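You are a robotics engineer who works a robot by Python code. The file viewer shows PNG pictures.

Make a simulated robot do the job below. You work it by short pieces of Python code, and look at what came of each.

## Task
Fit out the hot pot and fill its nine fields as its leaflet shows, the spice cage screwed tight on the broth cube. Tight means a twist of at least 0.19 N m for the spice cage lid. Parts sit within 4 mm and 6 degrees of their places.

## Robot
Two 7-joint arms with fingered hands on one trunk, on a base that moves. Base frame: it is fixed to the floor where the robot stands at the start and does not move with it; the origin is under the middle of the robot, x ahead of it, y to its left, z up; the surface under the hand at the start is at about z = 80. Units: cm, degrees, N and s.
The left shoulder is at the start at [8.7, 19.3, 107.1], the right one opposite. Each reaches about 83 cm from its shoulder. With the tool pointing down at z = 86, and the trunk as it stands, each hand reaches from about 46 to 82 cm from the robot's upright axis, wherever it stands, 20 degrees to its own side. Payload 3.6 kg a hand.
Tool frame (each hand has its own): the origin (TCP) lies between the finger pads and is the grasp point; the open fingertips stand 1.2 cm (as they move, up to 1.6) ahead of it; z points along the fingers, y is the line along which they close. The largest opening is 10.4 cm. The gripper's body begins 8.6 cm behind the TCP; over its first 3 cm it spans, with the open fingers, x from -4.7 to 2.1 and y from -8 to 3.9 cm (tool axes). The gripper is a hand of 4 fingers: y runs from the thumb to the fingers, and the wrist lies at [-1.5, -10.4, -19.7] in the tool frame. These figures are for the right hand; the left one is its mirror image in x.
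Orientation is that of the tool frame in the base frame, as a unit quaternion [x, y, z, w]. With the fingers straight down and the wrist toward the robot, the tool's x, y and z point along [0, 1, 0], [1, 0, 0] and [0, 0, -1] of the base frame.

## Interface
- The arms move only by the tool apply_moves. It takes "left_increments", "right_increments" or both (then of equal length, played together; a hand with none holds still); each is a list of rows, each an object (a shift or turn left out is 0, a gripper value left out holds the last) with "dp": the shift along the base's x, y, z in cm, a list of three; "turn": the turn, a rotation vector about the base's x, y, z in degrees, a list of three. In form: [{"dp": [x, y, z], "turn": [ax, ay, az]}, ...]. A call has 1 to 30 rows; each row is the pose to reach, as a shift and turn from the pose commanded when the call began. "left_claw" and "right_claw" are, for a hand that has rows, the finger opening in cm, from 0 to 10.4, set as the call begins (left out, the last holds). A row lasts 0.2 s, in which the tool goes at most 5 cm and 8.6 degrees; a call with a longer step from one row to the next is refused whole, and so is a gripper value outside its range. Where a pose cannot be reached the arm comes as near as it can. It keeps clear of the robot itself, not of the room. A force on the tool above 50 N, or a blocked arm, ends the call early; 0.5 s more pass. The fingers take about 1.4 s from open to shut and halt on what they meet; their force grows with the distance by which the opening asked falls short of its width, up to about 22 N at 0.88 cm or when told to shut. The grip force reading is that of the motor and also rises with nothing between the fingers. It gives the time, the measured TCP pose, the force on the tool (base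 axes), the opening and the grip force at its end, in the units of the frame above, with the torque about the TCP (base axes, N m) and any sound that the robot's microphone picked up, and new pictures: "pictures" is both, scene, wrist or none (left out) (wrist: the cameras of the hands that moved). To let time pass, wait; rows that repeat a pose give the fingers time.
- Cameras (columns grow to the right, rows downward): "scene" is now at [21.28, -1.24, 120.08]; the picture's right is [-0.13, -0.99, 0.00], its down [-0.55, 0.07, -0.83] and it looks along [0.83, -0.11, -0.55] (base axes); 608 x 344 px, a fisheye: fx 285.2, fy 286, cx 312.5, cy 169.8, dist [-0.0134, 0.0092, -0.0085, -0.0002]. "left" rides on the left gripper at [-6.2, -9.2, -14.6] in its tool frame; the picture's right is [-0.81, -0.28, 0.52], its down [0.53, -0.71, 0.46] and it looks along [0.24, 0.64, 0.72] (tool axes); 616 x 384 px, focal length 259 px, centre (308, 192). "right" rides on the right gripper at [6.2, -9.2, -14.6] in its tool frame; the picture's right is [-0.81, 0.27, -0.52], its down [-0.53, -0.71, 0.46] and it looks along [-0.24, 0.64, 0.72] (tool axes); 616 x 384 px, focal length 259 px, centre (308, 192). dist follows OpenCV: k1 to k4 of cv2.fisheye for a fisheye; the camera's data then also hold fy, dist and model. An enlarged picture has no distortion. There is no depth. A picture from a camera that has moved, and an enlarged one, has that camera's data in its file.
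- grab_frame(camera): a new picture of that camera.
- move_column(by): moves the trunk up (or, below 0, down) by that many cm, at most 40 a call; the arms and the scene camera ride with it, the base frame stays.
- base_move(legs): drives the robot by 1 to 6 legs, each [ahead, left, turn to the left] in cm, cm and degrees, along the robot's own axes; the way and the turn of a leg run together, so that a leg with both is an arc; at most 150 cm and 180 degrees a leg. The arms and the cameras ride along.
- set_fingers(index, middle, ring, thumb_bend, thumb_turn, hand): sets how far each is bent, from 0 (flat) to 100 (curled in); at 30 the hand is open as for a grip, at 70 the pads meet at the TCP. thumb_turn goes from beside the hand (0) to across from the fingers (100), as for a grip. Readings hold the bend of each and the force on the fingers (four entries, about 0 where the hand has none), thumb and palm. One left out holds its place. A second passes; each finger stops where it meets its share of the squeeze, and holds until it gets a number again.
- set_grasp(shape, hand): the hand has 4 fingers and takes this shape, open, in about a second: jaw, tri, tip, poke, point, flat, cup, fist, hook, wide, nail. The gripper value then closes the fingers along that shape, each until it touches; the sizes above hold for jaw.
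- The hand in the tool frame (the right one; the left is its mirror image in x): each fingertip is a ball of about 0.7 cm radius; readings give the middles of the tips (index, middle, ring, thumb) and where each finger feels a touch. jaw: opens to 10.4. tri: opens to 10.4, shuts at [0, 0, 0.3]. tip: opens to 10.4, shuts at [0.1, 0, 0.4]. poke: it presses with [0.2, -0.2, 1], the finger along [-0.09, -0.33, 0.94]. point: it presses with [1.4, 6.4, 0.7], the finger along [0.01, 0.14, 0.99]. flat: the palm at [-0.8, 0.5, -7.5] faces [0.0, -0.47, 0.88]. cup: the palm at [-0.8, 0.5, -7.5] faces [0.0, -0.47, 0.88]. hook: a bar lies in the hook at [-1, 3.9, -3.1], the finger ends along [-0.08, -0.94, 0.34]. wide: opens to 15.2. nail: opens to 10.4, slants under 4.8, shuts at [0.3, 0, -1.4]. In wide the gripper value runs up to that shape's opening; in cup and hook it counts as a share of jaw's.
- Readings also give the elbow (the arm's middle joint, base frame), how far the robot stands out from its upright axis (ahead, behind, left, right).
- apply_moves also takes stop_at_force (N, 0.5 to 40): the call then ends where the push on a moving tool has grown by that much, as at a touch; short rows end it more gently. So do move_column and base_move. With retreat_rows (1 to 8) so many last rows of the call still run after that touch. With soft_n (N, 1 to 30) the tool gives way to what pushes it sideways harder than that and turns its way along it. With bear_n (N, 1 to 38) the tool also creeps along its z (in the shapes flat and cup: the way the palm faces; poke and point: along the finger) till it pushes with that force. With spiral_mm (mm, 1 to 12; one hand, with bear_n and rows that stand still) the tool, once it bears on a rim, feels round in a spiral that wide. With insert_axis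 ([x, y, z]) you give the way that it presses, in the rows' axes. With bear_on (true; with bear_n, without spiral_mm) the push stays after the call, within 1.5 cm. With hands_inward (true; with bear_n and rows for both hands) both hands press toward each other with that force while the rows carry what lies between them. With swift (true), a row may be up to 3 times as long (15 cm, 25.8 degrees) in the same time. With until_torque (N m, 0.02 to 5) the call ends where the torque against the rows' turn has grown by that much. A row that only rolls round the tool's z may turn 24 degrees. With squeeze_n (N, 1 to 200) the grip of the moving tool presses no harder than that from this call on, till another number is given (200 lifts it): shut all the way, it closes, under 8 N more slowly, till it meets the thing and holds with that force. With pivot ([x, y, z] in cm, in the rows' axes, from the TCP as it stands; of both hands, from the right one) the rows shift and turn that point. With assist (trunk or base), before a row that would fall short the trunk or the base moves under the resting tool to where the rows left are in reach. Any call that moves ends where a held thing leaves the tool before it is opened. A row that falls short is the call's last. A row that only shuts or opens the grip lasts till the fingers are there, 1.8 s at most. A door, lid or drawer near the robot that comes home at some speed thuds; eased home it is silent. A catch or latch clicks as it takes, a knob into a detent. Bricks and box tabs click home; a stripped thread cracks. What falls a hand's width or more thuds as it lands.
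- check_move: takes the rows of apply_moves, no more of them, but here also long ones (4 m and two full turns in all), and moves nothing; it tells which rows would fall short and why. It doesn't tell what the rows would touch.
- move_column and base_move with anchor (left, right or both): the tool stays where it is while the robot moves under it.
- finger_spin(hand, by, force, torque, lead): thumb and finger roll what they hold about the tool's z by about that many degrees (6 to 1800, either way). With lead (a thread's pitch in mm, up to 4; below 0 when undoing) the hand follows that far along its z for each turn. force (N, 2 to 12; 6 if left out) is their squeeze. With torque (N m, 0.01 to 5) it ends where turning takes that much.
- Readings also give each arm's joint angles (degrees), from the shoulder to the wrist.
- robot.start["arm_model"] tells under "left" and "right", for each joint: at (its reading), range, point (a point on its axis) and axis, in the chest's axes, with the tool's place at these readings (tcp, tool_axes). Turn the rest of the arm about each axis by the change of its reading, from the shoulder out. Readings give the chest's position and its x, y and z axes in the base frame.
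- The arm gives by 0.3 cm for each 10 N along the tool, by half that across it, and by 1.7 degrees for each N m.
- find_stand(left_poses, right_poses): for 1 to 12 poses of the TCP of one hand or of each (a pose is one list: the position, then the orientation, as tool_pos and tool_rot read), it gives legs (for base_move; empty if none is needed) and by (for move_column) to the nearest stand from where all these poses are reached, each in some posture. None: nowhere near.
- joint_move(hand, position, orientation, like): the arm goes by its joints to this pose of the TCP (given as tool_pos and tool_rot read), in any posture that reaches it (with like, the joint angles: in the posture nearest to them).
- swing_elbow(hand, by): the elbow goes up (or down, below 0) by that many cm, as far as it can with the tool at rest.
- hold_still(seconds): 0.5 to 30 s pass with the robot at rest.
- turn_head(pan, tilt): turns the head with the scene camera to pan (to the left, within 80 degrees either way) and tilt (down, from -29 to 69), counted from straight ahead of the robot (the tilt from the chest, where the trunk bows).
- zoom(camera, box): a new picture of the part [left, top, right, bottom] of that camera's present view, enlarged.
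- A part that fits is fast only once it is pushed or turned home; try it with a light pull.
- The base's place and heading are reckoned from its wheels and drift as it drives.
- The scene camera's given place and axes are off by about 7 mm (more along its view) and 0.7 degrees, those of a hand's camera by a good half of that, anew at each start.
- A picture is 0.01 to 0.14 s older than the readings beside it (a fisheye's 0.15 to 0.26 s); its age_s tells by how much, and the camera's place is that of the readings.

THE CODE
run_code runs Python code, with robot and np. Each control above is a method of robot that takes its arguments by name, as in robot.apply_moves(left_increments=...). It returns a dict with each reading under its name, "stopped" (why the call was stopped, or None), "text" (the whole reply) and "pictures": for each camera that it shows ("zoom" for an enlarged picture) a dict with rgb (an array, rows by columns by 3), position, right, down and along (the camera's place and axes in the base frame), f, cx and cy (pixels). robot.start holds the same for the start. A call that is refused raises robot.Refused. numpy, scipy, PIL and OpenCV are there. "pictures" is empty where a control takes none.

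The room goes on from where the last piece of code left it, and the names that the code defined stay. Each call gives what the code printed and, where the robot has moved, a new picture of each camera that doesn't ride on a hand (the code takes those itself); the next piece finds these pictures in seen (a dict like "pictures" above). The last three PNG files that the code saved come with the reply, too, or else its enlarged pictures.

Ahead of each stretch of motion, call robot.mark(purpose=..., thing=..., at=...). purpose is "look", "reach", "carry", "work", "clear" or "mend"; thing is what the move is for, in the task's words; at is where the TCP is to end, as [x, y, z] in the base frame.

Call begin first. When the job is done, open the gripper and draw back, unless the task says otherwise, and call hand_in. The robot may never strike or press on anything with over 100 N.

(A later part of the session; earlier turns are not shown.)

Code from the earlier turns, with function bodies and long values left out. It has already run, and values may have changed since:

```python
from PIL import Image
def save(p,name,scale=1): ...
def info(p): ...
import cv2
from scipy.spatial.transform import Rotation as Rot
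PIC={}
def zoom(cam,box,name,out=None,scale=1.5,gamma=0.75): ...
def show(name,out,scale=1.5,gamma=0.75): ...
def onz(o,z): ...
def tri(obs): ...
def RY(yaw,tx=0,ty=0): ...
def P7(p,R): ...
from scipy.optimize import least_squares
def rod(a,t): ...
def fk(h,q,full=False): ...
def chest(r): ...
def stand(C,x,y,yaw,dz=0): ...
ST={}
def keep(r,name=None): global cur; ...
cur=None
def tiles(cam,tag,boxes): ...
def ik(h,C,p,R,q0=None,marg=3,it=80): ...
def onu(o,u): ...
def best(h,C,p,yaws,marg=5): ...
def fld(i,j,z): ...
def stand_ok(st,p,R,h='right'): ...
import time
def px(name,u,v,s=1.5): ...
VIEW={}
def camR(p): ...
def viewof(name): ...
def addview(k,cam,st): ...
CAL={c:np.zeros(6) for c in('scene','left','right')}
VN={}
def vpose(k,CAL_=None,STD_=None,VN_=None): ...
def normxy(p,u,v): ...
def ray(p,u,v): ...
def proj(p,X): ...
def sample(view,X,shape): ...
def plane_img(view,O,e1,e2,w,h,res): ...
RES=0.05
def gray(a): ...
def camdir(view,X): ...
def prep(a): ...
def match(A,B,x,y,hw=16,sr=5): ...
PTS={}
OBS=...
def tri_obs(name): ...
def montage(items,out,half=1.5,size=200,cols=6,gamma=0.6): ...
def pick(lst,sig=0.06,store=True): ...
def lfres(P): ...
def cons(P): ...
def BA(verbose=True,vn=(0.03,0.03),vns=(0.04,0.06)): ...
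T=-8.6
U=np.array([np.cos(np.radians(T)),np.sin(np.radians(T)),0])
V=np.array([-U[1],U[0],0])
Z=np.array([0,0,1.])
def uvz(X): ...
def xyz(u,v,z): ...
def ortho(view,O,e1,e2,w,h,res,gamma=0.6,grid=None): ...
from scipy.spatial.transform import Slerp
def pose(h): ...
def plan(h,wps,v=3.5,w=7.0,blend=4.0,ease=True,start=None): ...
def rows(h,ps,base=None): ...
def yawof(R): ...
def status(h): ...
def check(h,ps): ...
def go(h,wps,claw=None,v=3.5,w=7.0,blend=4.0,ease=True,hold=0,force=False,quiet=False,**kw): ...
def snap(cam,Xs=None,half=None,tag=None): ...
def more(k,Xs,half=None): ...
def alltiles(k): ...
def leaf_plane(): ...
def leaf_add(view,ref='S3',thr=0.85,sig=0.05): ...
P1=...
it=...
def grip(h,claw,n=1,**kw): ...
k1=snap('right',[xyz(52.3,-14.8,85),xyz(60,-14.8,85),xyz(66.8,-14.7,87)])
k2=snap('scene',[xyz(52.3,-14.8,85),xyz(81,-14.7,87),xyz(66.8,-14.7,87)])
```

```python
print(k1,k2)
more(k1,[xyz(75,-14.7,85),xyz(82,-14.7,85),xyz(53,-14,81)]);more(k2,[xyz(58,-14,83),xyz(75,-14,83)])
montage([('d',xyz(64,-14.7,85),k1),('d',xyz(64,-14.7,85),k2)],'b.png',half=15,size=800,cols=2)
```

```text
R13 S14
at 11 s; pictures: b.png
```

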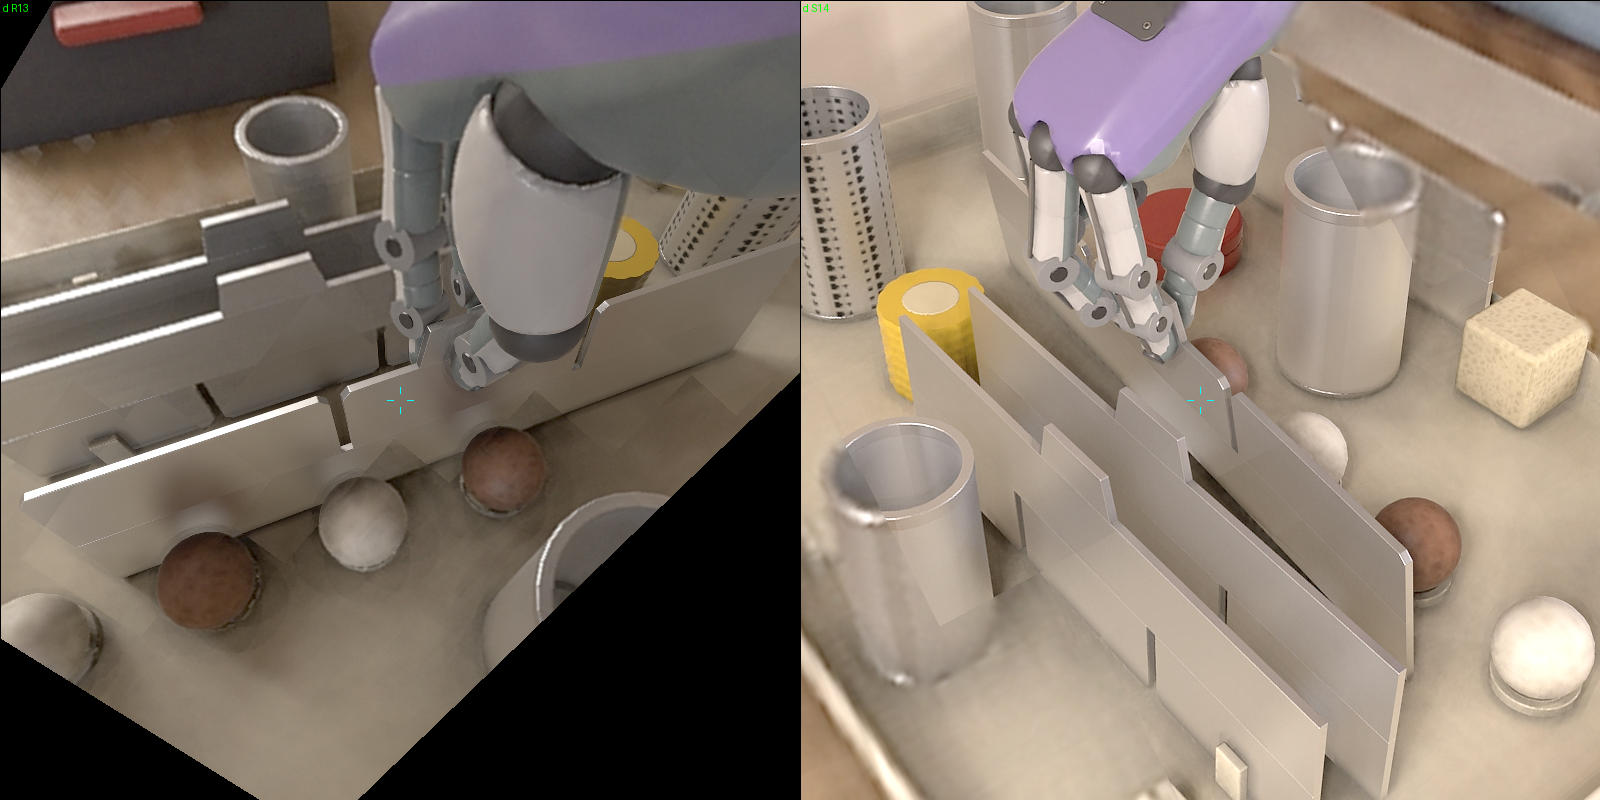

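```python
def resample(ps,n,start):
    P=[start]+ps;t=np.linspace(0,len(ps),n+1)[1:];S=Slerp(np.arange(len(P)),Rot.concatenate([r for p,r in P]));A=np.array([p for p,r in P])
    return [(np.array([np.interp(x,np.arange(len(P)),A[:,j]) for j in range(3)]),S(x)) for x in t]
def plan2(wl,wr,vl=3.5,vr=3.5,w=7.0,blend=4.0):
    a=plan('left',wl,vl,w,blend);b=plan('right',wr,vr,w,blend);n=max(len(a),len(b))
    return a+[a[-1]]*(n-len(a)),b+[b[-1]]*(n-len(b))
def check2(a,b): return robot.check_move(left_increments=rows('left',a),right_increments=rows('right',b))['text']
def go2(a,b,force=False,**kw):
    t=check2(a,b)
    if not t.startswith('every row is in reach') and not force: raise Exception(t)
    r=keep(robot.apply_moves(left_increments=rows('left',a),right_increments=rows('right',b),**kw));status('left');status('right');return r
print(uvz(pose('left')[0]),uvz(cur['left_elbow']),uvz(PIC['S3']['position']))
PC=np.array([58.35,30.88])
p0,r0=pose('right')
wr=[(p0+Z*11.5,r0),(xyz(62.35,30.9,98.5),RY(T+3.5))]
for lp in [(42,52,104,0),(46,53,102,0),(46,53,102,10),(44,52,100,0),(48,54,100,0),(48,54,104,10)]:
    a,b=plan2([(xyz(*lp[:3]),RY(T+lp[3]))],wr,vr=3.2);print(lp,len(a),check2(a,b)[:330])
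```

```text
[ 49.51  41.76 106.27] [ 23.08  52.57 107.81] [ 33.79   8.84 117.8 ]
(42, 52, 104, 0) 20 every row is in reach
left fingertips at the last pose, as now bent (base frame): [[54.9, 43.8, 103.8], [55.3, 45.4, 103.7], [55.6, 47.1, 104.1], [43.5, 46.1, 103.9]]
right fingertips at the last pose, as now bent (base frame): [[66.8, 22.5, 98.1], [66.6, 20.2, 98.2], [65.5, 18.8, 104.6], [65.5, 21.6, 98.3]]
(46, 53, 102, 0) 20 every row is in reach
left fingertips at the last pose, as now bent (base frame): [[59.1, 44.2, 101.8], [59.4, 45.8, 101.7], [59.8, 47.5, 102.1], [47.6, 46.5, 101.9]]
right fingertips at the last pose, as now bent (base frame): [[66.8, 22.5, 98.1], [66.6, 20.2, 98.2], [65.5, 18.8, 104.6], [65.5, 21.6, 98.3]]
(46, 53, 102, 10) 20 every row is in reach
left fingertips at the last pose, as now bent (base frame): [[59.2, 45.2, 101.8], [59.3, 46.9, 101.7], [59.3, 48.6, 102.1], [47.5, 45.5, 101.9]]
right fingertips at the last pose, as now bent (base frame): [[66.8, 22.5, 98.1], [66.6, 20.2, 98.2], [65.5, 18.8, 104.6], [65.5, 21.6, 98.3]]
(44, 52, 100, 0) 20 every row is in reach
left fingertips at the last pose, as now bent (base frame): [[56.9, 43.5, 99.8], [57.3, 45.1, 99.7], [57.6, 46.8, 100.1], [45.4, 45.8, 99.9]]
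right fingertips at the last pose, as now bent (base frame): [[66.8, 22.5, 98.1], [66.6, 20.2, 98.2], [65.5, 18.8, 104.6], [65.5, 21.6, 98.3]]
(48, 54, 100, 0) 20 every row is in reach
left fingertips at the last pose, as now bent (base frame): [[61.2, 44.8, 99.8], [61.5, 46.5, 99.7], [61.9, 48.2, 100.1], [49.7, 47.2, 99.9]]
right fingertips at the last pose, as now bent (base frame): [[66.8, 22.5, 98.1], [66.6, 20.2, 98.2], [65.5, 18.8, 104.6], [65.5, 21.6, 98.3]]
(48, 54, 104, 10) 20 every row is in reach
left fingertips at the last pose, as now bent (base frame): [[61.3, 45.8, 103.8], [61.4, 47.5, 103.7], [61.5, 49.2, 104.1], [49.6, 46.1, 103.9]]
right fingertips at the last pose, as now bent (base frame): [[66.8, 22.5, 98.1], [66.6, 20.2, 98.2], [65.5, 18.8, 104.6], [65.5, 21.6, 98.3]]
at 11 s; pictures: scene
```

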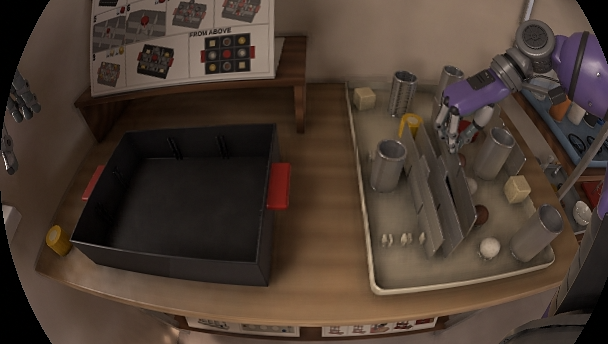

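```python
def toolpose(view,h='right'):
    s=ST[view];return np.array(s[h+'_tool_pos'],float),Rot.from_quat(s[h+'_tool_rot'])
def fit_body(obs,model,x0,h='right',prior=(1,1,1,8,8,8),free=None):
    "pose of a held body in the tool frame: x=(t, rotvec deg); obs=(name,view,dir,sig)"
    def res(x):
        r=[]
        for n,v,d,sg in obs:
            p,R=toolpose(v,h);X=p+R.apply(x[:3]+Rot.from_rotvec(x[3:],degrees=True).apply(model[n]));q=camdir(v,X)
            a=np.cross(d,[0,1,0]);a/=np.linalg.norm(a);r+=[np.degrees(q@a)/sg,np.degrees(q@np.cross(d,a))/sg]
        return np.r_[r,(x-x0)/prior]
    s=least_squares(res,np.array(x0,float),loss='soft_l1',f_scale=2);sd=np.sqrt(np.diag(np.linalg.inv(s.jac.T@s.jac)))
    print('fit',s.x,'+-',sd,'res',np.hypot(s.fun[:-6:2],s.fun[1:-6:2]).round(1));return s.x
# plate frame = tool axes when ideal: x along, y across, z down; origin at the middle of the main top edge
def plate_model(L,long=True):
    m={}
    for sx,a in((1,'p'),(-1,'m')):
        for sy,b in((1,'f'),(-1,'t'),(0,'c')):
            y=0.15*sy
            m[f'{a}top{b}']=[sx*(L/2-(0.3 if long else 0)),y,0];m[f'{a}end{b}']=[sx*L/2,y,0.3];m[f'{a}bot{b}']=[sx*L/2,y,6.6 if long else 6.3]
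            m[f'{a}tab{b}']=[sx*1.6,y,-1.6];m[f'{a}mid{b}']=[sx*L/2,y,3.3];m[f'{a}slo{b}']=[sx*((5 if long else 4)+0.21),y,3.3];m[f'{a}sli{b}']=[sx*((5 if long else 4)-0.21),y,3.3]
    return {k:np.array(v,float) for k,v in m.items()}
ML=plate_model(29.7);MC=plate_model(23.7,False)
ob=pick([(1405,551),(988,149),(27,494),(127,577),(1405,677),(736,350)],sig=0.2,store=False)
ob=[(n,)+o[1:] for n,o in zip(['ptopc','mtopc','ptopc','pbott','pbotf','mbott'],ob)]
xb=fit_body(ob,ML,np.array([0,-0.2,0,0,0,0.]))
```

```text
fit [-0.08 -0.23  0.05  6.9  -0.49  0.91] +- [0.11 0.14 0.1  1.36 0.49 0.39] res [6.4 4.9 0.9 2.  5.4 1.1]
at 11 s; pictures: none, as the robot has not moved
```

```python
print(info(PIC['S14']));print(info(PIC['S12']));print(ST['S14']['chest position'],ST['S12']['chest position'])
def bodyX(x,m,view,h='right'):
    p,R=toolpose(view,h);return p+R.apply(x[:3]+Rot.from_rotvec(x[3:],degrees=True).apply(m))
it=[(n,PTS[n],k) for n,k in[('d1N','S14'),('d2N','S14'),('d1F','S14'),('d1tN','S14'),('d1N','R13'),('d1tN','R13')]]
it+=[(n,bodyX(xb,ML[n],k),k) for n,k in[('ptopc','S14'),('mtopc','S14'),('pbotf','S14'),('ptopc','R13'),('pbott','R13'),('mbott','R13')]]
montage(it,'a.png',half=2,size=200,cols=6)
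```

```text
{'position': [34.74, 3.69, 117.78], 'right': [-0.1452, -0.9894, 0.0], 'down': [-0.736, 0.108, -0.6683], 'along': [0.6613, -0.097, -0.7438], 'f': 285.2, 'cx': 312.5, 'cy': 169.8, 'fy': 286.0, 'dist': [-0.0134, 0.0092, -0.0085, -0.0002], 'model': 'fisheye', 'age_s': 0.234, 'view': 'S14'}
{'position': [34.73, 3.69, 117.78], 'right': [-0.1452, -0.9894, 0.0], 'down': [-0.7359, 0.108, -0.6684], 'along': [0.6613, -0.097, -0.7438], 'f': 285.2, 'cx': 312.5, 'cy': 169.8, 'fy': 286.0, 'dist': [-0.0134, 0.0092, -0.0085, -0.0002], 'model': 'fisheye', 'age_s': 0.207, 'view': 'S12'}
[22.03, 2.91, 108.15] [22.03, 2.92, 108.15]
at 11 s; pictures: a.png
```

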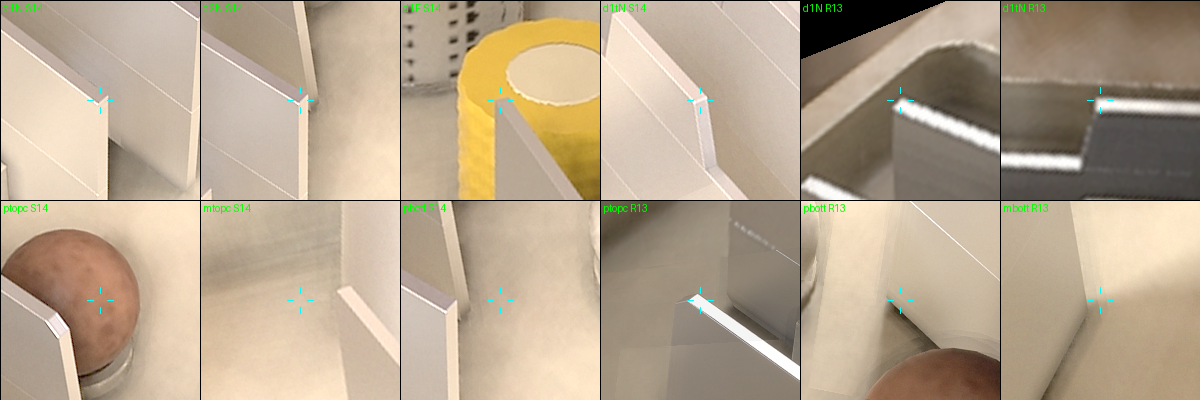

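```python
robot.mark(purpose='carry',thing='long divider',at=list(map(float,xyz(62.35,30.9,87.2))))
p0,r0=pose('right')
a,b=plan2([(xyz(44,52,102),RY(T))],[(p0+Z*12,r0),(xyz(62.35,30.9,98.5),RY(T+1.0))],vl=1.6,vr=3.0)
b=[(p0+Z*0.6,r0)]+b;a=a+[a[-1]]
go2(a,b)
kR=snap('right');kS=snap('scene');kL=snap('left');print(kR,kS,kL);show(kR,'a.png',2);show(kL,'b.png',2)
```

```text
t=16.4 left uvz=[ 43.98  52.1  102.23] yaw-T=0.09 ztilt(u,v)=[ 0.09 -0.07] F=[1.3, 0.2, -0.6] Tq=[0.01, -0.02, -0.01] gap=10.36 grip=0.0 ff=[0.0, 0.0, 0.0, 0.0, 0.1, 0.1] stopped=None
   tips [[-0.56, 5.76, 0.3], [1.15, 5.9, 0.39], [2.84, 5.95, 0.02], [-0.01, -5.91, 0.24]] q [109.2, 64.0, -40.8, 107.8, 89.3, -89.1, 7.5] elbow [ 10.06  54.22 104.81] trunk [-30.0, 23.6]
   >> ['right_touch: [[0.58, 0.05, 0.3], [-1.04, 0.0, 0.28], -, [-0.12, -0.22, 0.3]]', "left joints allow a turn about the tool's z of: [130.0, -180.0]", "right joints allow a turn about the tool's z of: [90.0, -180.0]"]
t=16.4 right uvz=[62.43 30.95 98.6 ] yaw-T=1.06 ztilt(u,v)=[-0.03  0.32] F=[-0.3, 0.4, -1.2] Tq=[-0.03, -0.01, -0.01] gap=0.0 grip=22.1 ff=[10.8, 8.7, 0.1, 0.0, 19.3, 0.0] stopped=None
   tips [[0.59, 0.36, 0.45], [-0.98, 0.39, 0.35], [-2.5, -0.39, -6.55], [-0.13, -0.8, 0.16]] q [143.8, 16.9, -92.3, 97.4, 73.9, -104.0, 108.0] elbow [ 61.13   1.89 116.96] trunk [-30.0, 23.6]
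   >> ['right_touch: [[0.58, 0.05, 0.3], [-1.04, 0.0, 0.28], -, [-0.12, -0.22, 0.3]]', "left joints allow a turn about the tool's z of: [130.0, -180.0]", "right joints allow a turn about the tool's z of: [90.0, -180.0]"]
R15 S16 L17
at 16 s; pictures: scene, a.png, b.png
```

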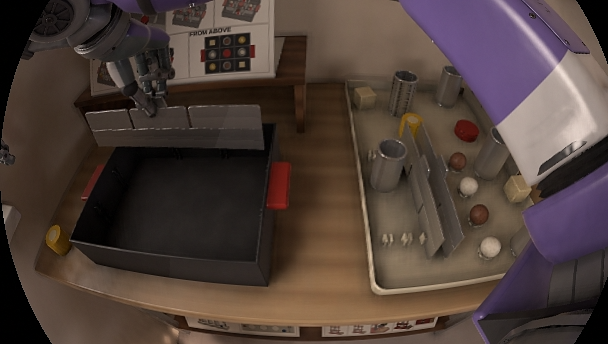

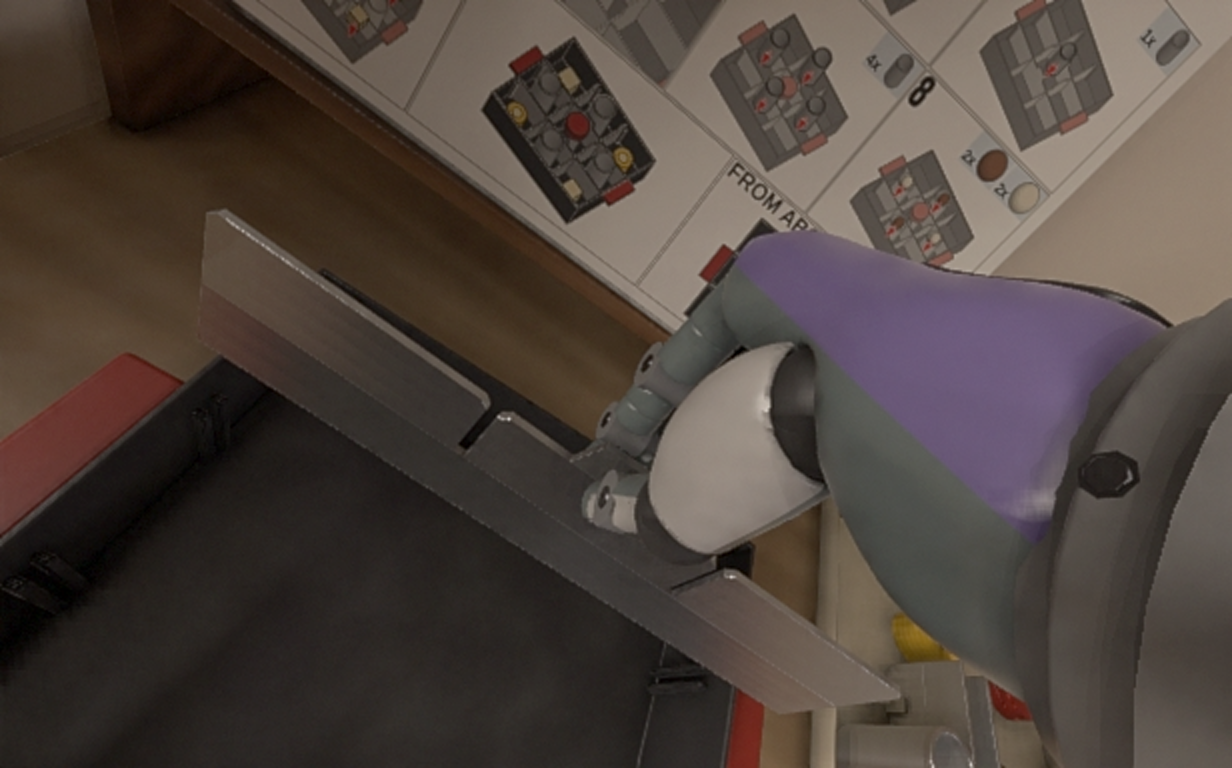

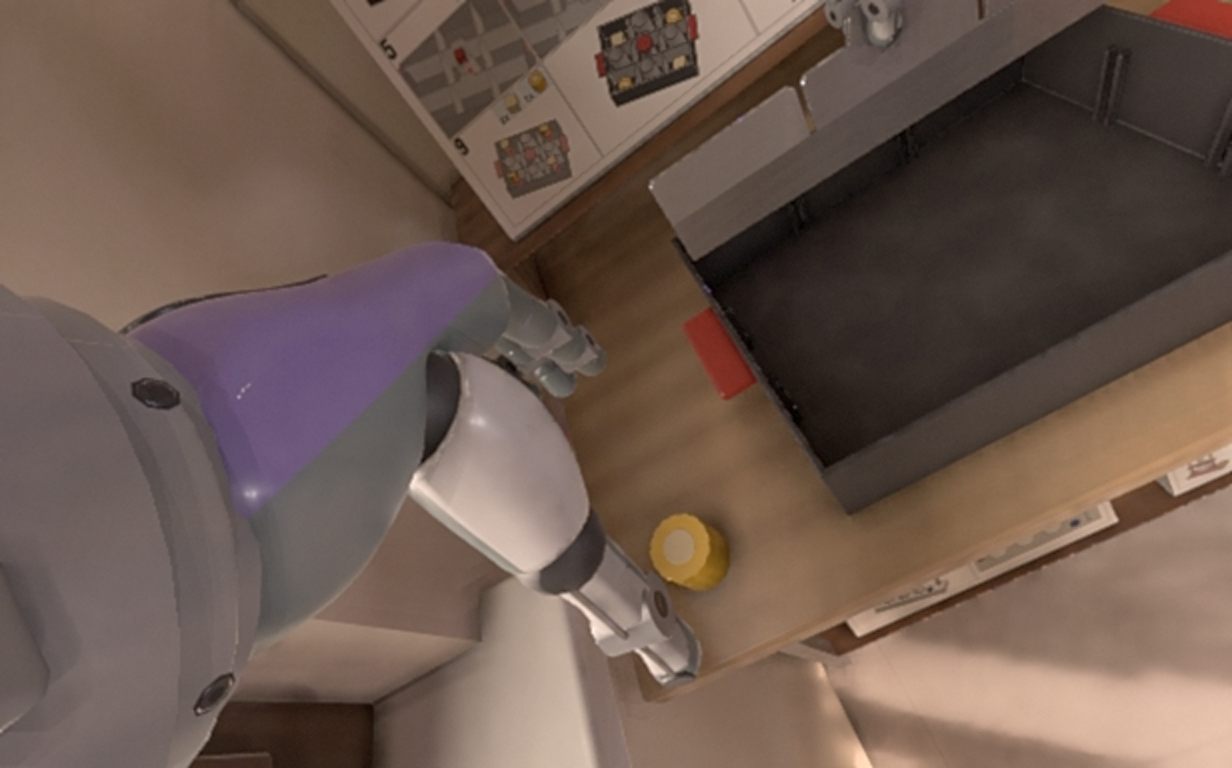

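```python
def sample(view,X,shape):
    out=np.zeros(shape+(3,),np.uint8);ok=np.zeros(shape,bool)
    for n in sorted([n for n in PIC if PIC[n].get('view')==view],key=lambda n:-1 if n==view else PIC[n]['f']):
        p=PIC[n];uv=proj(p,X).reshape(shape+(2,)).astype(np.float32)-0.5;h,w=p['rgb'].shape[:2]
        m=(uv[...,0]>1)&(uv[...,0]<w-2)&(uv[...,1]>1)&(uv[...,1]<h-2)
        if not m.any(): continue
        a=cv2.remap(p['rgb'],uv[...,0],uv[...,1],cv2.INTER_CUBIC);out[m]=a[m];ok|=m
    return out,ok
for k in(kR,kS,kL): alltiles(k)
for k in(kR,kS,kL): leaf_add(k,thr=0.8)
xb=np.array([0,-0.2,0,3,0,0.])
it=[(n,bodyX(xb,ML[n],k),k) for k,ns in[(kR,'ptopc pbott mtopc mbott'),(kS,'ptopc pbott mtopc mbott'),(kL,'ptopc pbott')] for n in ns.split()]
it+=[(n,PTS[n],k) for n,k in[('pFL',kL),('pNL',kL),('pFR',kL),('pFL',kR),('pFR',kS),('pNR',kS),('pNL',kS),('pNLb',kL)]]
montage(it,'a.png',half=1.5,size=200,cols=6)
```

```text
R15 leaflet pts 13 [-0.03  0.06]
S16 leaflet pts 16 [0.05 0.08]
L17 leaflet pts 1 [-0.05  0.12]
at 16 s; pictures: a.png
```

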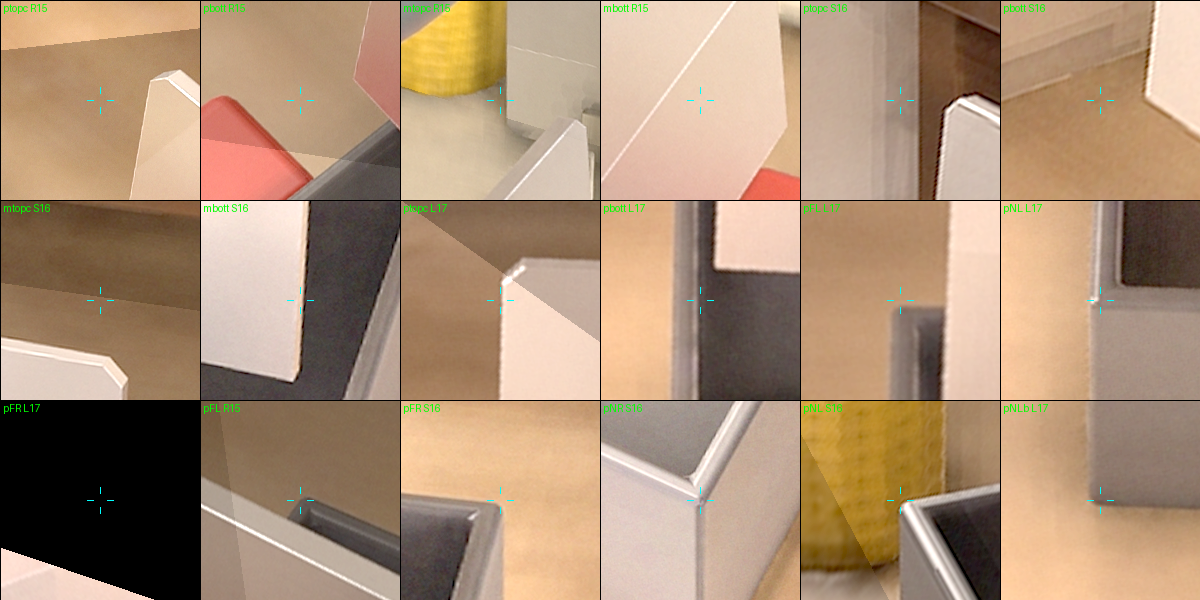

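```python
pick([(891,307),(1091,304),(301,497),(502,503),(698,501),(900,505),(1090,504)])
BA(False);print(CAL,{k:VN[k] for k in(kR,kS,kL)});print([uvz(PTS[k]) for k in('pFR','pNR','pNL','pFL')])
ob=pick([(173,73),(354,80),(574,119),(787,127),(967,96),(1148,97),(108,360),(293,381),(524,261),(715,269)],sig=0.06,store=False)
xb=fit_body(ob,ML,xb)
for n in('ptopc','pbotc','mtopc','mbotc'): print(n,uvz(bodyX(xb,ML[n],kR)))
ims=[ortho(v,xyz(51,45.5,89),U,-Z,15,9,0.03,0.5) for v in('S3',kR)]+[ortho(v,xyz(51,16.2,89),U,-Z,15,9,0.03,0.5) for v in(kL,kR)]
Image.fromarray(np.vstack([np.hstack(ims[:2]),np.hstack(ims[2:])])).save('a.png')
```

```text
{'scene': array([-0.42,  0.26, -0.08,  0.17, -0.21,  0.54]), 'left': array([ 0.07,  0.05, -0.57,  0.21, -0.08,  0.07]), 'right': array([ 0.07,  0.12,  0.3 , -0.16,  0.14, -0.26])} {'R15': array([ 0.  , -0.02, -0.04,  0.02,  0.01, -0.  ]), 'S16': array([ 0.  , -0.01, -0.02,  0.04, -0.03, -0.01]), 'L17': array([-0.01, -0.02, -0.01,  0.02, -0.01, -0.01])}
[array([70.71, 15.57, 88.09]), array([46.08, 15.63, 88.09]), array([46.1 , 46.33, 88.07]), array([70.74, 46.25, 88.06])]
fit [-0.37 -0.2   0.13  5.84  0.84  4.28] +- [0.02 0.02 0.02 0.26 0.08 0.08] res [2.2 0.1 1.2 1.6 2.2 2.3 0.5 0.6 0.6 1.4]
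ptopc [63.07 45.11 98.71]
pbotc [62.41 45.56 92.15]
mtopc [61.41 16.06 98.23]
mbotc [60.72 15.91 91.66]
at 16 s; pictures: a.png
```

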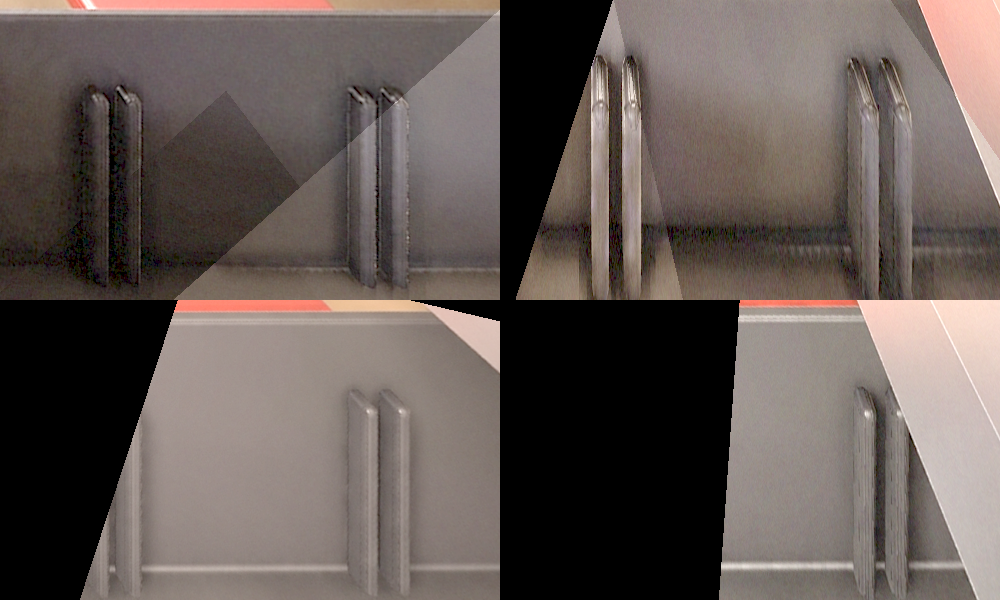

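```python
def tool_for(xb,pos,Rb):
    "tool pose that puts the held body (pose xb in the tool) at pos, Rb"
    R=Rb*Rot.from_rotvec(xb[3:],degrees=True).inv();return np.array(pos)-R.apply(xb[:3]),R
PC=np.array([58.41,30.94]);PY=-0.1
def potxyz(a,b,z):
    c,s=np.cos(np.radians(PY)),np.sin(np.radians(PY));return xyz(PC[0]+c*a-s*b,PC[1]+s*a+c*b,z)
def potuv(X):
    q=uvz(X);a,b=q[0]-PC[0],q[1]-PC[1];c,s=np.cos(np.radians(PY)),np.sin(np.radians(PY));return np.array([c*a+s*b,-s*a+c*b,q[2]])
go('right',[tool_for(xb,potxyz(4,0,95.4),RY(T+PY))],v=1.5,w=3,hold=2)
def look_plate(xb,M,spec,extra=(),half=1.0):
    ks={};it=[]
    for cam,ns in spec.items():
        k=snap(cam);ks[cam]=k;Xs=[bodyX(xb,M[n],k) for n in ns.split()]
        ex=[(n,PTS[n],k) for n,c in extra if c==cam]
        more(k,Xs+[e[1] for e in ex]);it+=[(n,X,k) for n,X in zip(ns.split(),Xs)]+ex
    montage(it,'a.png',half=half,size=200,cols=6);return ks
ks=look_plate(xb,ML,{'right':'ptopc pbott mtopc mbott','scene':'ptopc pbott mtopc mbott','left':'ptopc pbott mbott'},[('pFL','right'),('pNL','scene'),('pNR','scene'),('pFR','scene'),('pNL','left')])
```

```text
t=18.0 right uvz=[62.57 31.27 95.44] yaw-T=4.04 ztilt(u,v)=[ 5.72 -0.92] F=[0.0, -0.6, -1.2] Tq=[0.01, 0.01, -0.01] gap=0.0 grip=22.0 ff=[7.9, 11.7, 0.1, 0.0, 19.4, 0.0] stopped=None
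   tips [[1.05, 0.11, 0.26], [-1.0, 0.49, 0.46], [-2.5, -0.39, -6.55], [-0.33, -0.81, 0.26]] q [143.7, 15.3, -99.7, 101.5, 68.8, -100.1, 111.3] elbow [ 61.02   2.47 116.94] trunk [-30.0, 23.6]
   >> ['left_mean force: [0.04, -0.12, -0.05]', 'right_mean force: [-0.23, -0.09, -1.39]', 'right_touch: [[0.89, -0.28, 0.14], [-1.09, 0.1, 0.44], -, [-0.21, -0.46, 0.3]]', "right joints allow a turn about the tool's z of: [100.0, -190.0]"]
at 18 s; pictures: scene, a.png
```

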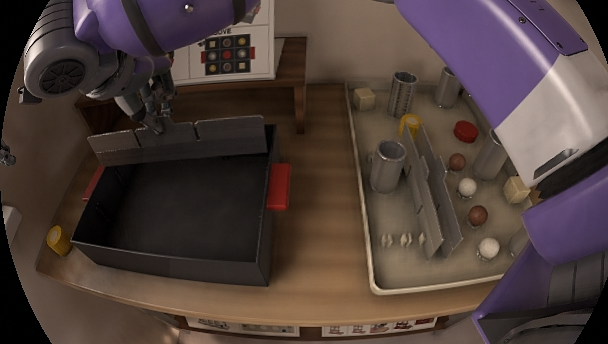

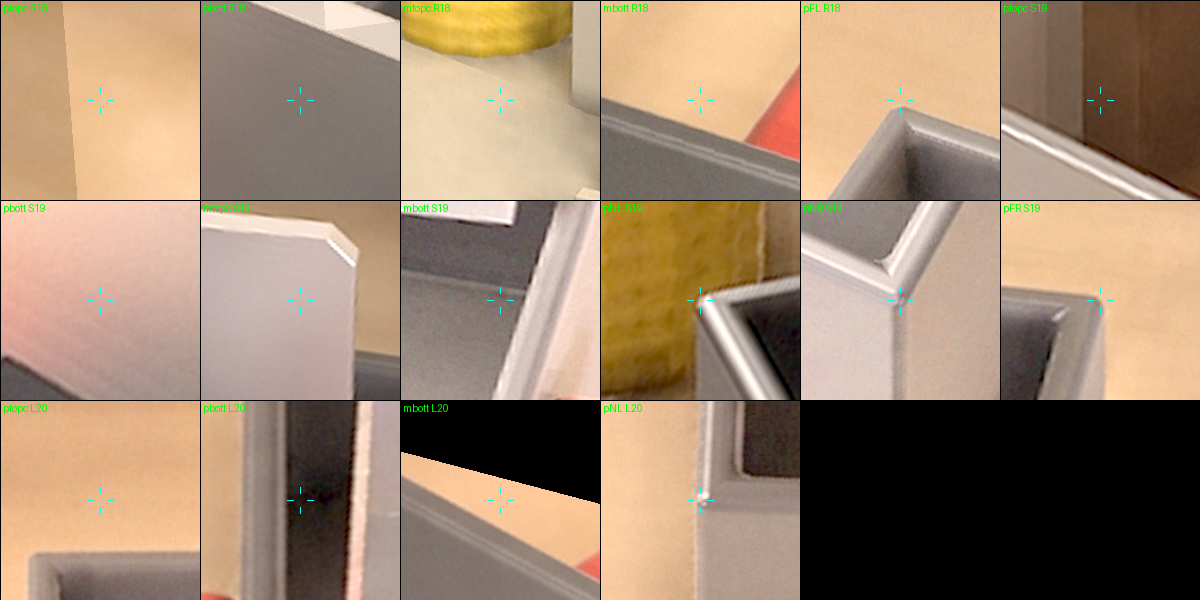

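```python
def tips(h='right'): print(cur['t'],cur[h+'_fingertips'],cur[h+'_finger forces'],cur[h+'_grasp_force'],cur[h+'_bend'])
for i in range(4):
    keep(robot.hold_still(seconds=0.5));tips()
```

```text
18.5 [[0.99, 0.49, 0.44], [-1.15, 0.44, 0.42], [-2.5, -0.39, -6.55], [-0.15, -0.69, 0.19]] [9.1, 10.1, 0.0, 0.1, 19.2, 0.1] 22.1 [69.0, 71.0, 100.0, 69.0, 100.0]
19.0 [[0.99, 0.49, 0.44], [-1.15, 0.44, 0.42], [-2.5, -0.39, -6.55], [-0.15, -0.69, 0.19]] [9.2, 10.0, 0.0, 0.1, 19.0, 0.0] 21.9 [69.0, 71.0, 100.0, 69.0, 100.0]
19.5 [[0.92, 0.47, 0.4], [-1.15, 0.44, 0.42], [-2.5, -0.39, -6.55], [-0.15, -0.69, 0.19]] [9.9, 9.6, 0.0, 0.1, 19.4, 0.0] 22.0 [70.0, 71.0, 100.0, 69.0, 100.0]
20.0 [[0.92, 0.47, 0.4], [-1.15, 0.44, 0.42], [-2.5, -0.39, -6.55], [-0.15, -0.69, 0.19]] [9.8, 9.6, 0.0, 0.0, 19.3, 0.1] 21.4 [70.0, 71.0, 100.0, 69.0, 100.0]
at 20 s; pictures: scene
```

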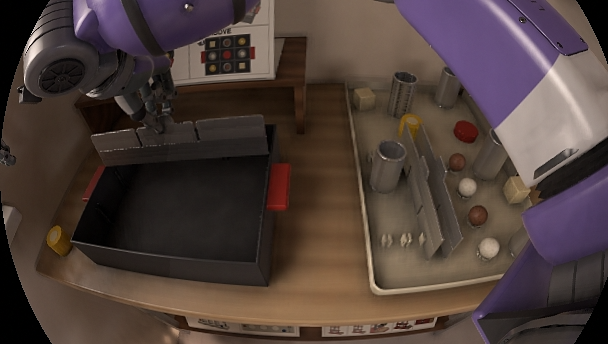

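```python
xb2=np.array([-0.37,-0.2,0.13,5.8,0.8,-1.0])
ks=look_plate(xb2,ML,{'right':'ptopc pbott mtopc mbott','scene':'ptopc pbott mtopc mbott','left':'ptopc pbott mbott'},half=1.6)
```

```text
at 20 s; pictures: a.png
```

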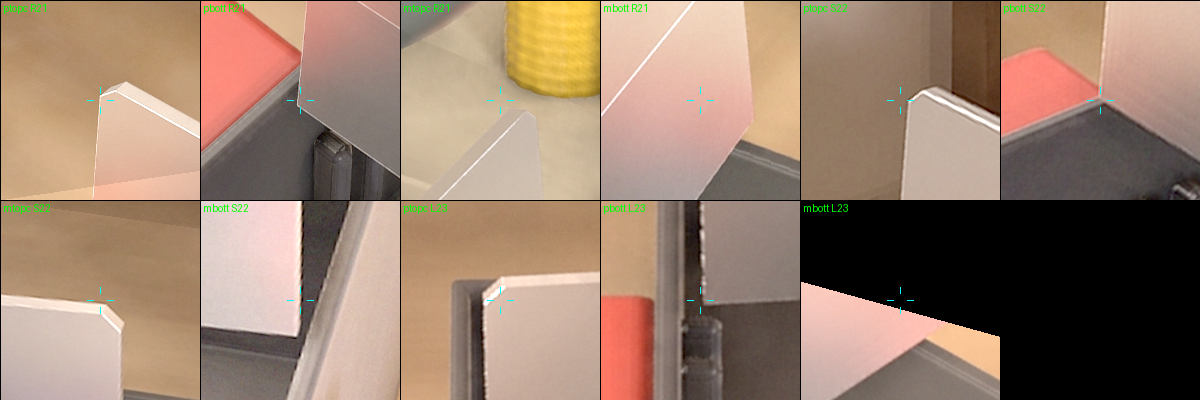

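```python
ob=pick([(121,86),(297,104),(521,111),(753,123),(932,90),(1100,96),(105,308),(297,336),(504,281),(705,305)],sig=0.06,store=False)
xb=fit_body(ob,ML,xb2)
for n in('ptopc','pbotc','mtopc','mbotc'): print(n,potuv(bodyX(xb,ML[n],ks['right'])))
keep(robot.hold_still(seconds=1.5));tips()
ks=look_plate(xb,ML,{'right':'ptopc pbott mtopc mbott','scene':'ptopc pbott mtopc mbott','left':'ptopc pbott'},half=1.0)
```

```text
fit [-0.47 -0.13  0.2  10.84  1.1   0.44] +- [0.02 0.02 0.02 0.26 0.1  0.08] res [0.6 0.3 1.1 2.1 2.3 1.6 4.6 2.9 0.2 1.1]
ptopc [ 3.19 14.38 95.23]
pbotc [ 2.58 14.62 88.66]
mtopc [  5.   -14.66  95.34]
mbotc [  4.43 -15.02  88.77]
21.5 [[1.13, 0.28, 0.36], [-1.15, 0.44, 0.42], [-2.5, -0.39, -6.55], [-0.11, -0.8, 0.15]] [10.6, 10.3, 0.1, 0.1, 20.7, 0.1] 21.9 [70.0, 71.0, 100.0, 69.0, 100.0]
at 22 s; pictures: scene, a.png
```

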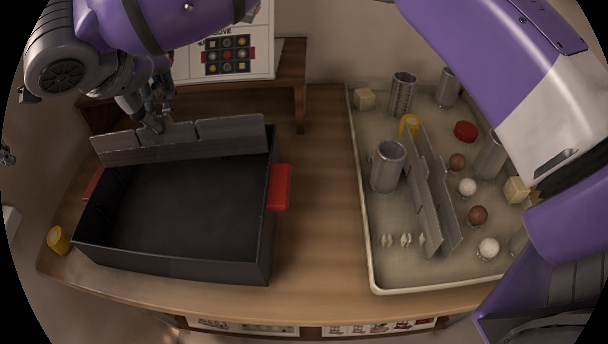

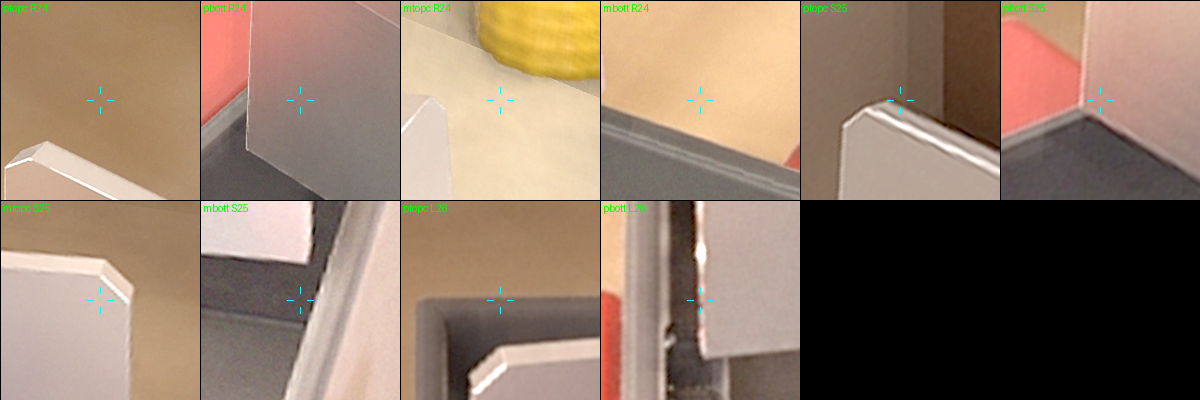

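```python
from scipy.ndimage import map_coordinates
from scipy.optimize import minimize
def zoombox(k,Xs,pad=14):
    cam=VIEW[k]['cam'];h,w=PIC[k]['rgb'].shape[:2];uv=proj(PIC[k],np.array(Xs));lo=np.clip(uv.min(0)-pad,0,[w-20,h-20]);hi=np.clip(uv.max(0)+pad,lo+20,[w,h])
    p=robot.zoom(camera=cam,box=[float(lo[0]),float(lo[1]),float(hi[0]),float(hi[1])])['pictures']['zoom'];p['view']=k;n=f'{k}_{len(PIC)}';PIC[n]=p;return n
def grads(n,s):
    p=PIC[n]
    if ('g',s) not in p:
        g=cv2.GaussianBlur(np.log(p['rgb'].astype(np.float32)+10),(0,0),s);p[('g',s)]=(cv2.Sobel(g,cv2.CV_32F,1,0)/8*s,cv2.Sobel(g,cv2.CV_32F,0,1)/8*s)
    return p[('g',s)]
def plate_edges(L,side,sgn):
    "sample points and tangents of the edges on the half sgn, seen from the face side"
    y=0.15*side;E=[];x=np.r_[np.linspace(5.6,L/2-.5,26)]*sgn;xb_=np.linspace(0.3,L/2-.3,36)*sgn
    for xx in x: E+=[([xx,-y,0],[1,0,0],1),([xx,y,0],[1,0,0],.5)]
    for xx in xb_: E.append(([xx,y,6.6],[1,0,0],1))
    for z in np.linspace(.5,6.2,22): E.append(([sgn*L/2,y,z],[0,0,1],1))
    return [np.array([e[i] for e in E],float) for i in range(3)]
def track(x0,L,cams=('right','scene','left'),h='right',wide=True,out='a.png',ks=None,show_=True):
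    T_=[];ks=ks or {c:snap(c) for c in cams}
    for c,k in ks.items():
        p,R=toolpose(k,h);cc,RR=vpose(k);Rb=R*Rot.from_rotvec(x0[3:],degrees=True);loc=Rb.inv().apply(cc-p-R.apply(x0[:3]));side=np.sign(loc[1])
        for sgn in(1,-1):
            Xs=[bodyX(x0,np.array([sgn*a,0,z]),k,h) for a in(1,L/2+.5) for z in(-.5,7)];uv=proj(PIC[k],np.array(Xs));hh,ww=PIC[k]['rgb'].shape[:2]
            if (((uv>0)&(uv<[ww,hh])).all(1)).sum()<2: continue
            n=zoombox(k,Xs);P,Tn,Wt=plate_edges(L,side,sgn)
            if loc[0]*sgn>L/2: P[-22:,1]*=-1
            T_.append((n,p,R.as_matrix(),cc,RR,P,Tn,Wt))
    def pr(t,x,P):
        n,p,R,cc,RR=t[:5];q=(p+(x[:3]+P@Rot.from_rotvec(x[3:],degrees=True).as_matrix().T)@R.T-cc)@RR;pic=PIC[n]
        return q[:,:2]/q[:,2:]*pic['f']+[pic['cx']-.5,pic['cy']-.5]
    NN=[]
    for t in T_:
        d=pr(t,x0,t[5]+.1*t[6])-pr(t,x0,t[5]);d/=np.linalg.norm(d,axis=1)[:,None];NN.append(np.c_[-d[:,1],d[:,0]].astype(np.float32))
    def score(x,s):
        tot=0
        for t,N in zip(T_,NN):
            uv=pr(t,x,t[5]).astype(np.float32);gx,gy=grads(t[0],s)
            a=cv2.remap(gx,uv[None,:,0],uv[None,:,1],cv2.INTER_LINEAR)[0];b=cv2.remap(gy,uv[None,:,0],uv[None,:,1],cv2.INTER_LINEAR)[0]
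            gn=np.linalg.norm(a*N[:,:1]+b*N[:,1:],axis=1);gt=np.linalg.norm(a*N[:,1:]-b*N[:,:1],axis=1);g=np.maximum(gn-gt,0);tot+=(t[7]*g/(g+.12)).sum()
        return -tot
    sc=np.array([.1,.1,.1,1,.4,.4]);cands=[(score(x0,2.5),x0)]
    if wide:
        for tz in np.arange(-7,7.1,.5):
            for tx in np.arange(-8,8.1,2):
                for ty in(-1,0,1): x=x0+[0,0,0,tx,ty,tz];cands.append((score(x,2.5),x))
    cands.sort(key=lambda c:c[0]);R_=[]
    for _,x in cands[:6]:
        for s in(2.5,1.2):
            r=minimize(lambda y:score(y*sc,s),x/sc,method='Nelder-Mead',options=dict(initial_simplex=np.vstack([x/sc,x/sc+np.eye(6)*s*.5]),xatol=.03,fatol=.02,maxfev=500));x=r.x*sc
        R_.append((r.fun,x))
    R_.sort(key=lambda c:c[0]);x=R_[0][1]
    if show_:
        ims=[]
        for t in T_:
            a=PIC[t[0]]['rgb'].astype(float);a=(255*np.clip(a/np.percentile(a,99),0,1)**.6).astype(np.uint8).copy()
            for u,v in pr(t,x,t[5])[::2]: cv2.circle(a,(int(round(u)),int(round(v))),1,(0,255,0),-1)
            if a.shape[0]==608: a=np.pad(a[112:496],((0,0),(4,4),(0,0)))
            ims.append(a)
        ims+=[ims[0]*0]*(len(ims)%2);Image.fromarray(np.vstack([np.hstack(ims[i:i+2]) for i in range(0,len(ims),2)])).save(out)
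    k=next(iter(ks.values()))
    print('t',cur['t'],'x',x,'scores',[round(r[0]) for r in R_],'| bottoms',potuv(bodyX(x,np.array([L/2,0,6.6]),k,h)),potuv(bodyX(x,np.array([-L/2,0,6.6]),k,h)),'top',potuv(bodyX(x,np.zeros(3),k,h)))
    return x
t0=time.time();xb=track(xb,29.7);print(time.time()-t0)
```

```text
t 21.5 x [-0.41 -0.19  0.22  9.6   1.65 -3.12] scores [-286, -286, -286, -261, -261, -261] | bottoms [ 1.74 14.63 88.76] [  5.43 -14.84  88.61] top [ 4.04 -0.09 95.27]
12.008285999298096
at 22 s; pictures: a.png
```

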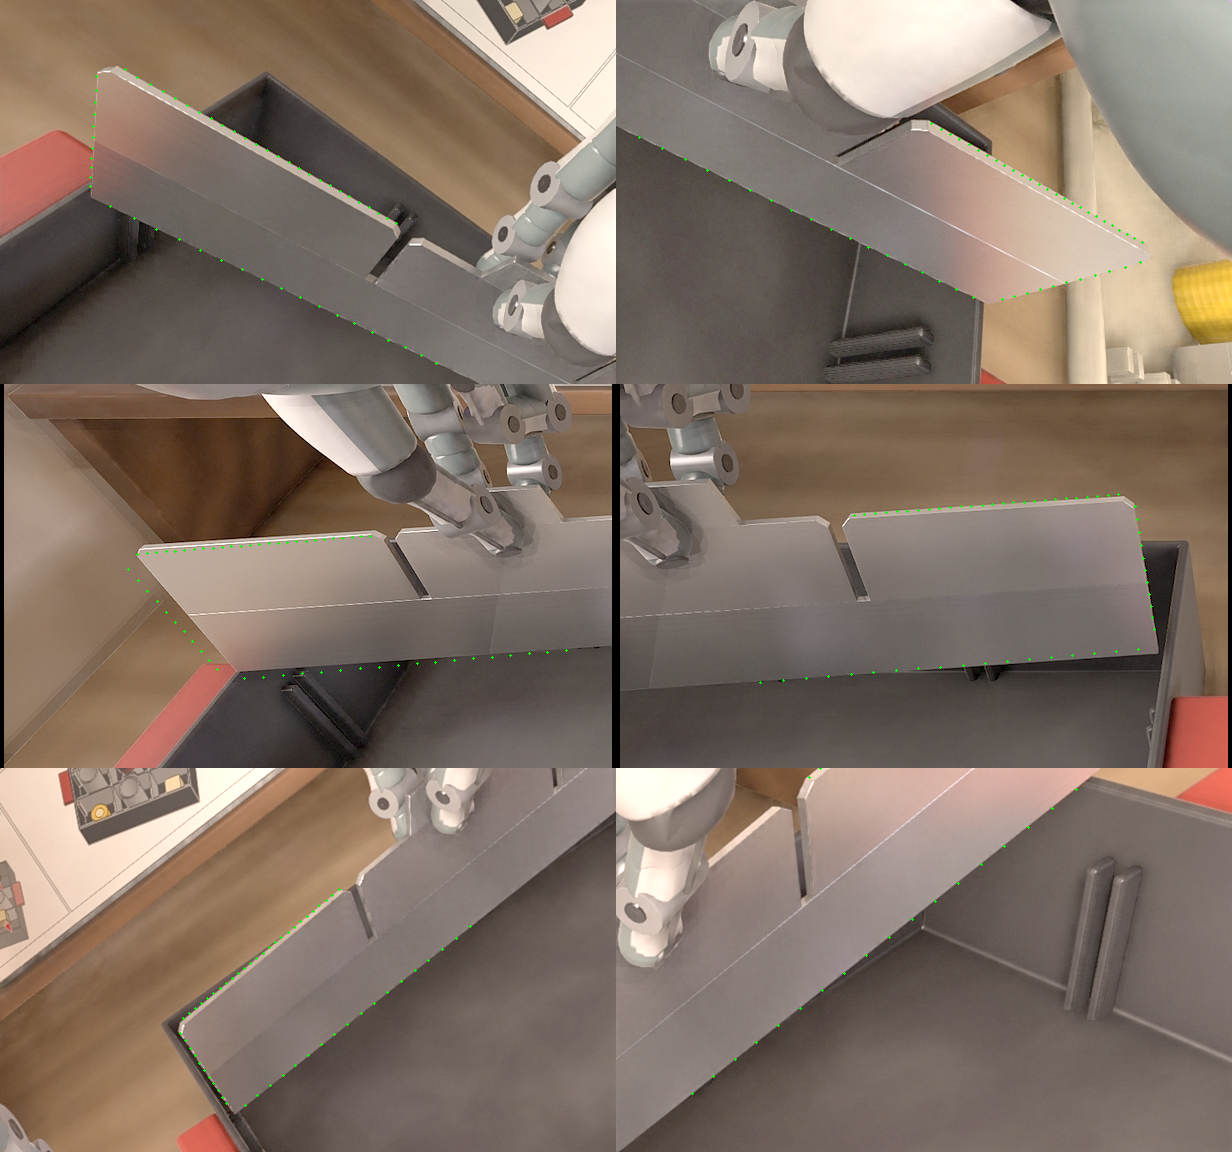

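```python
r=keep(robot.apply_moves(right_increments=[dict(dp=[0,0,0])]*4,squeeze_n=9));status('right')
for i in range(3):
    xb=track(xb,29.7,cams=('right','left'),show_=False);keep(robot.hold_still(seconds=0.5));tips()
xb=track(xb,29.7)
```

```text
t=22.8 right uvz=[62.59 31.27 95.49] yaw-T=4.04 ztilt(u,v)=[ 5.72 -0.92] F=[1.3, 0.0, -0.9] Tq=[0.0, 0.02, -0.05] gap=0.0 grip=9.0 ff=[4.5, 3.8, 0.0, 0.1, 8.3, 0.1] stopped=None
   tips [[0.99, 0.42, 0.39], [-0.91, 0.44, 0.44], [-2.5, -0.39, -6.55], [0.08, -0.89, 0.31]] q [143.7, 15.3, -99.7, 101.4, 68.8, -100.1, 111.3] elbow [ 60.64   2.55 117.26] trunk [-30.0, 23.6]
   >> ['left_mean force: [-0.02, 0.0, -0.14]', 'right_mean force: [0.29, 0.3, -1.51]', 'right_touch: [[0.93, -0.15, 0.34], [-0.88, -0.09, 0.35], -, [0.07, -0.37, 0.3]]', "right joints allow a turn about the tool's z of: [100.0, -190.0]"]
t 22.8 x [-0.2  -0.24  0.3   4.6   2.71  1.43] scores [-226, -226, -226, -226, -226, -219] | bottoms [ 3.38 15.12 88.96] [  4.8  -14.54  88.19] top [ 3.98  0.12 95.17]
23.3 [[0.99, 0.42, 0.39], [-1.04, 0.41, 0.44], [-2.5, -0.39, -6.55], [0.08, -0.89, 0.31]] [4.6, 3.5, 0.1, 0.0, 8.1, 0.0] 9.4 [70.0, 71.0, 100.0, 69.0, 100.0]
t 23.3 x [-0.17 -0.24  0.35  4.99  1.37  1.03] scores [-224, -224, -224, -224, -224, -219] | bottoms [ 3.27 14.99 88.56] [  4.85 -14.67  88.5 ] top [ 3.98  0.14 95.13]
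23.8 [[0.99, 0.42, 0.39], [-1.04, 0.41, 0.44], [-2.5, -0.39, -6.55], [0.08, -0.89, 0.31]] [4.7, 3.5, 0.0, 0.0, 8.2, 0.1] 8.9 [70.0, 71.0, 100.0, 69.0, 100.0]
t 23.8 x [-0.19 -0.26  0.32  5.08  1.23  1.09] scores [-227, -227, -227, -227, -227, -214] | bottoms [ 3.25 14.96 88.54] [  4.8  -14.7   88.56] top [ 3.96  0.13 95.15]
24.3 [[0.93, 0.36, 0.33], [-0.89, 0.34, 0.36], [-2.5, -0.39, -6.55], [0.01, -0.89, 0.31]] [4.5, 3.2, 0.0, 0.0, 7.8, 0.1] 8.8 [70.0, 71.0, 100.0, 69.0, 100.0]
t 24.3 x [-0.25 -0.3   0.2   5.52  2.53  0.9 ] scores [-330, -330, -330, -330, -330, -328] | bottoms [ 3.08 15.04 89.  ] [  4.76 -14.61  88.35] top [ 3.92  0.07 95.27]
at 24 s; pictures: scene, a.png
```

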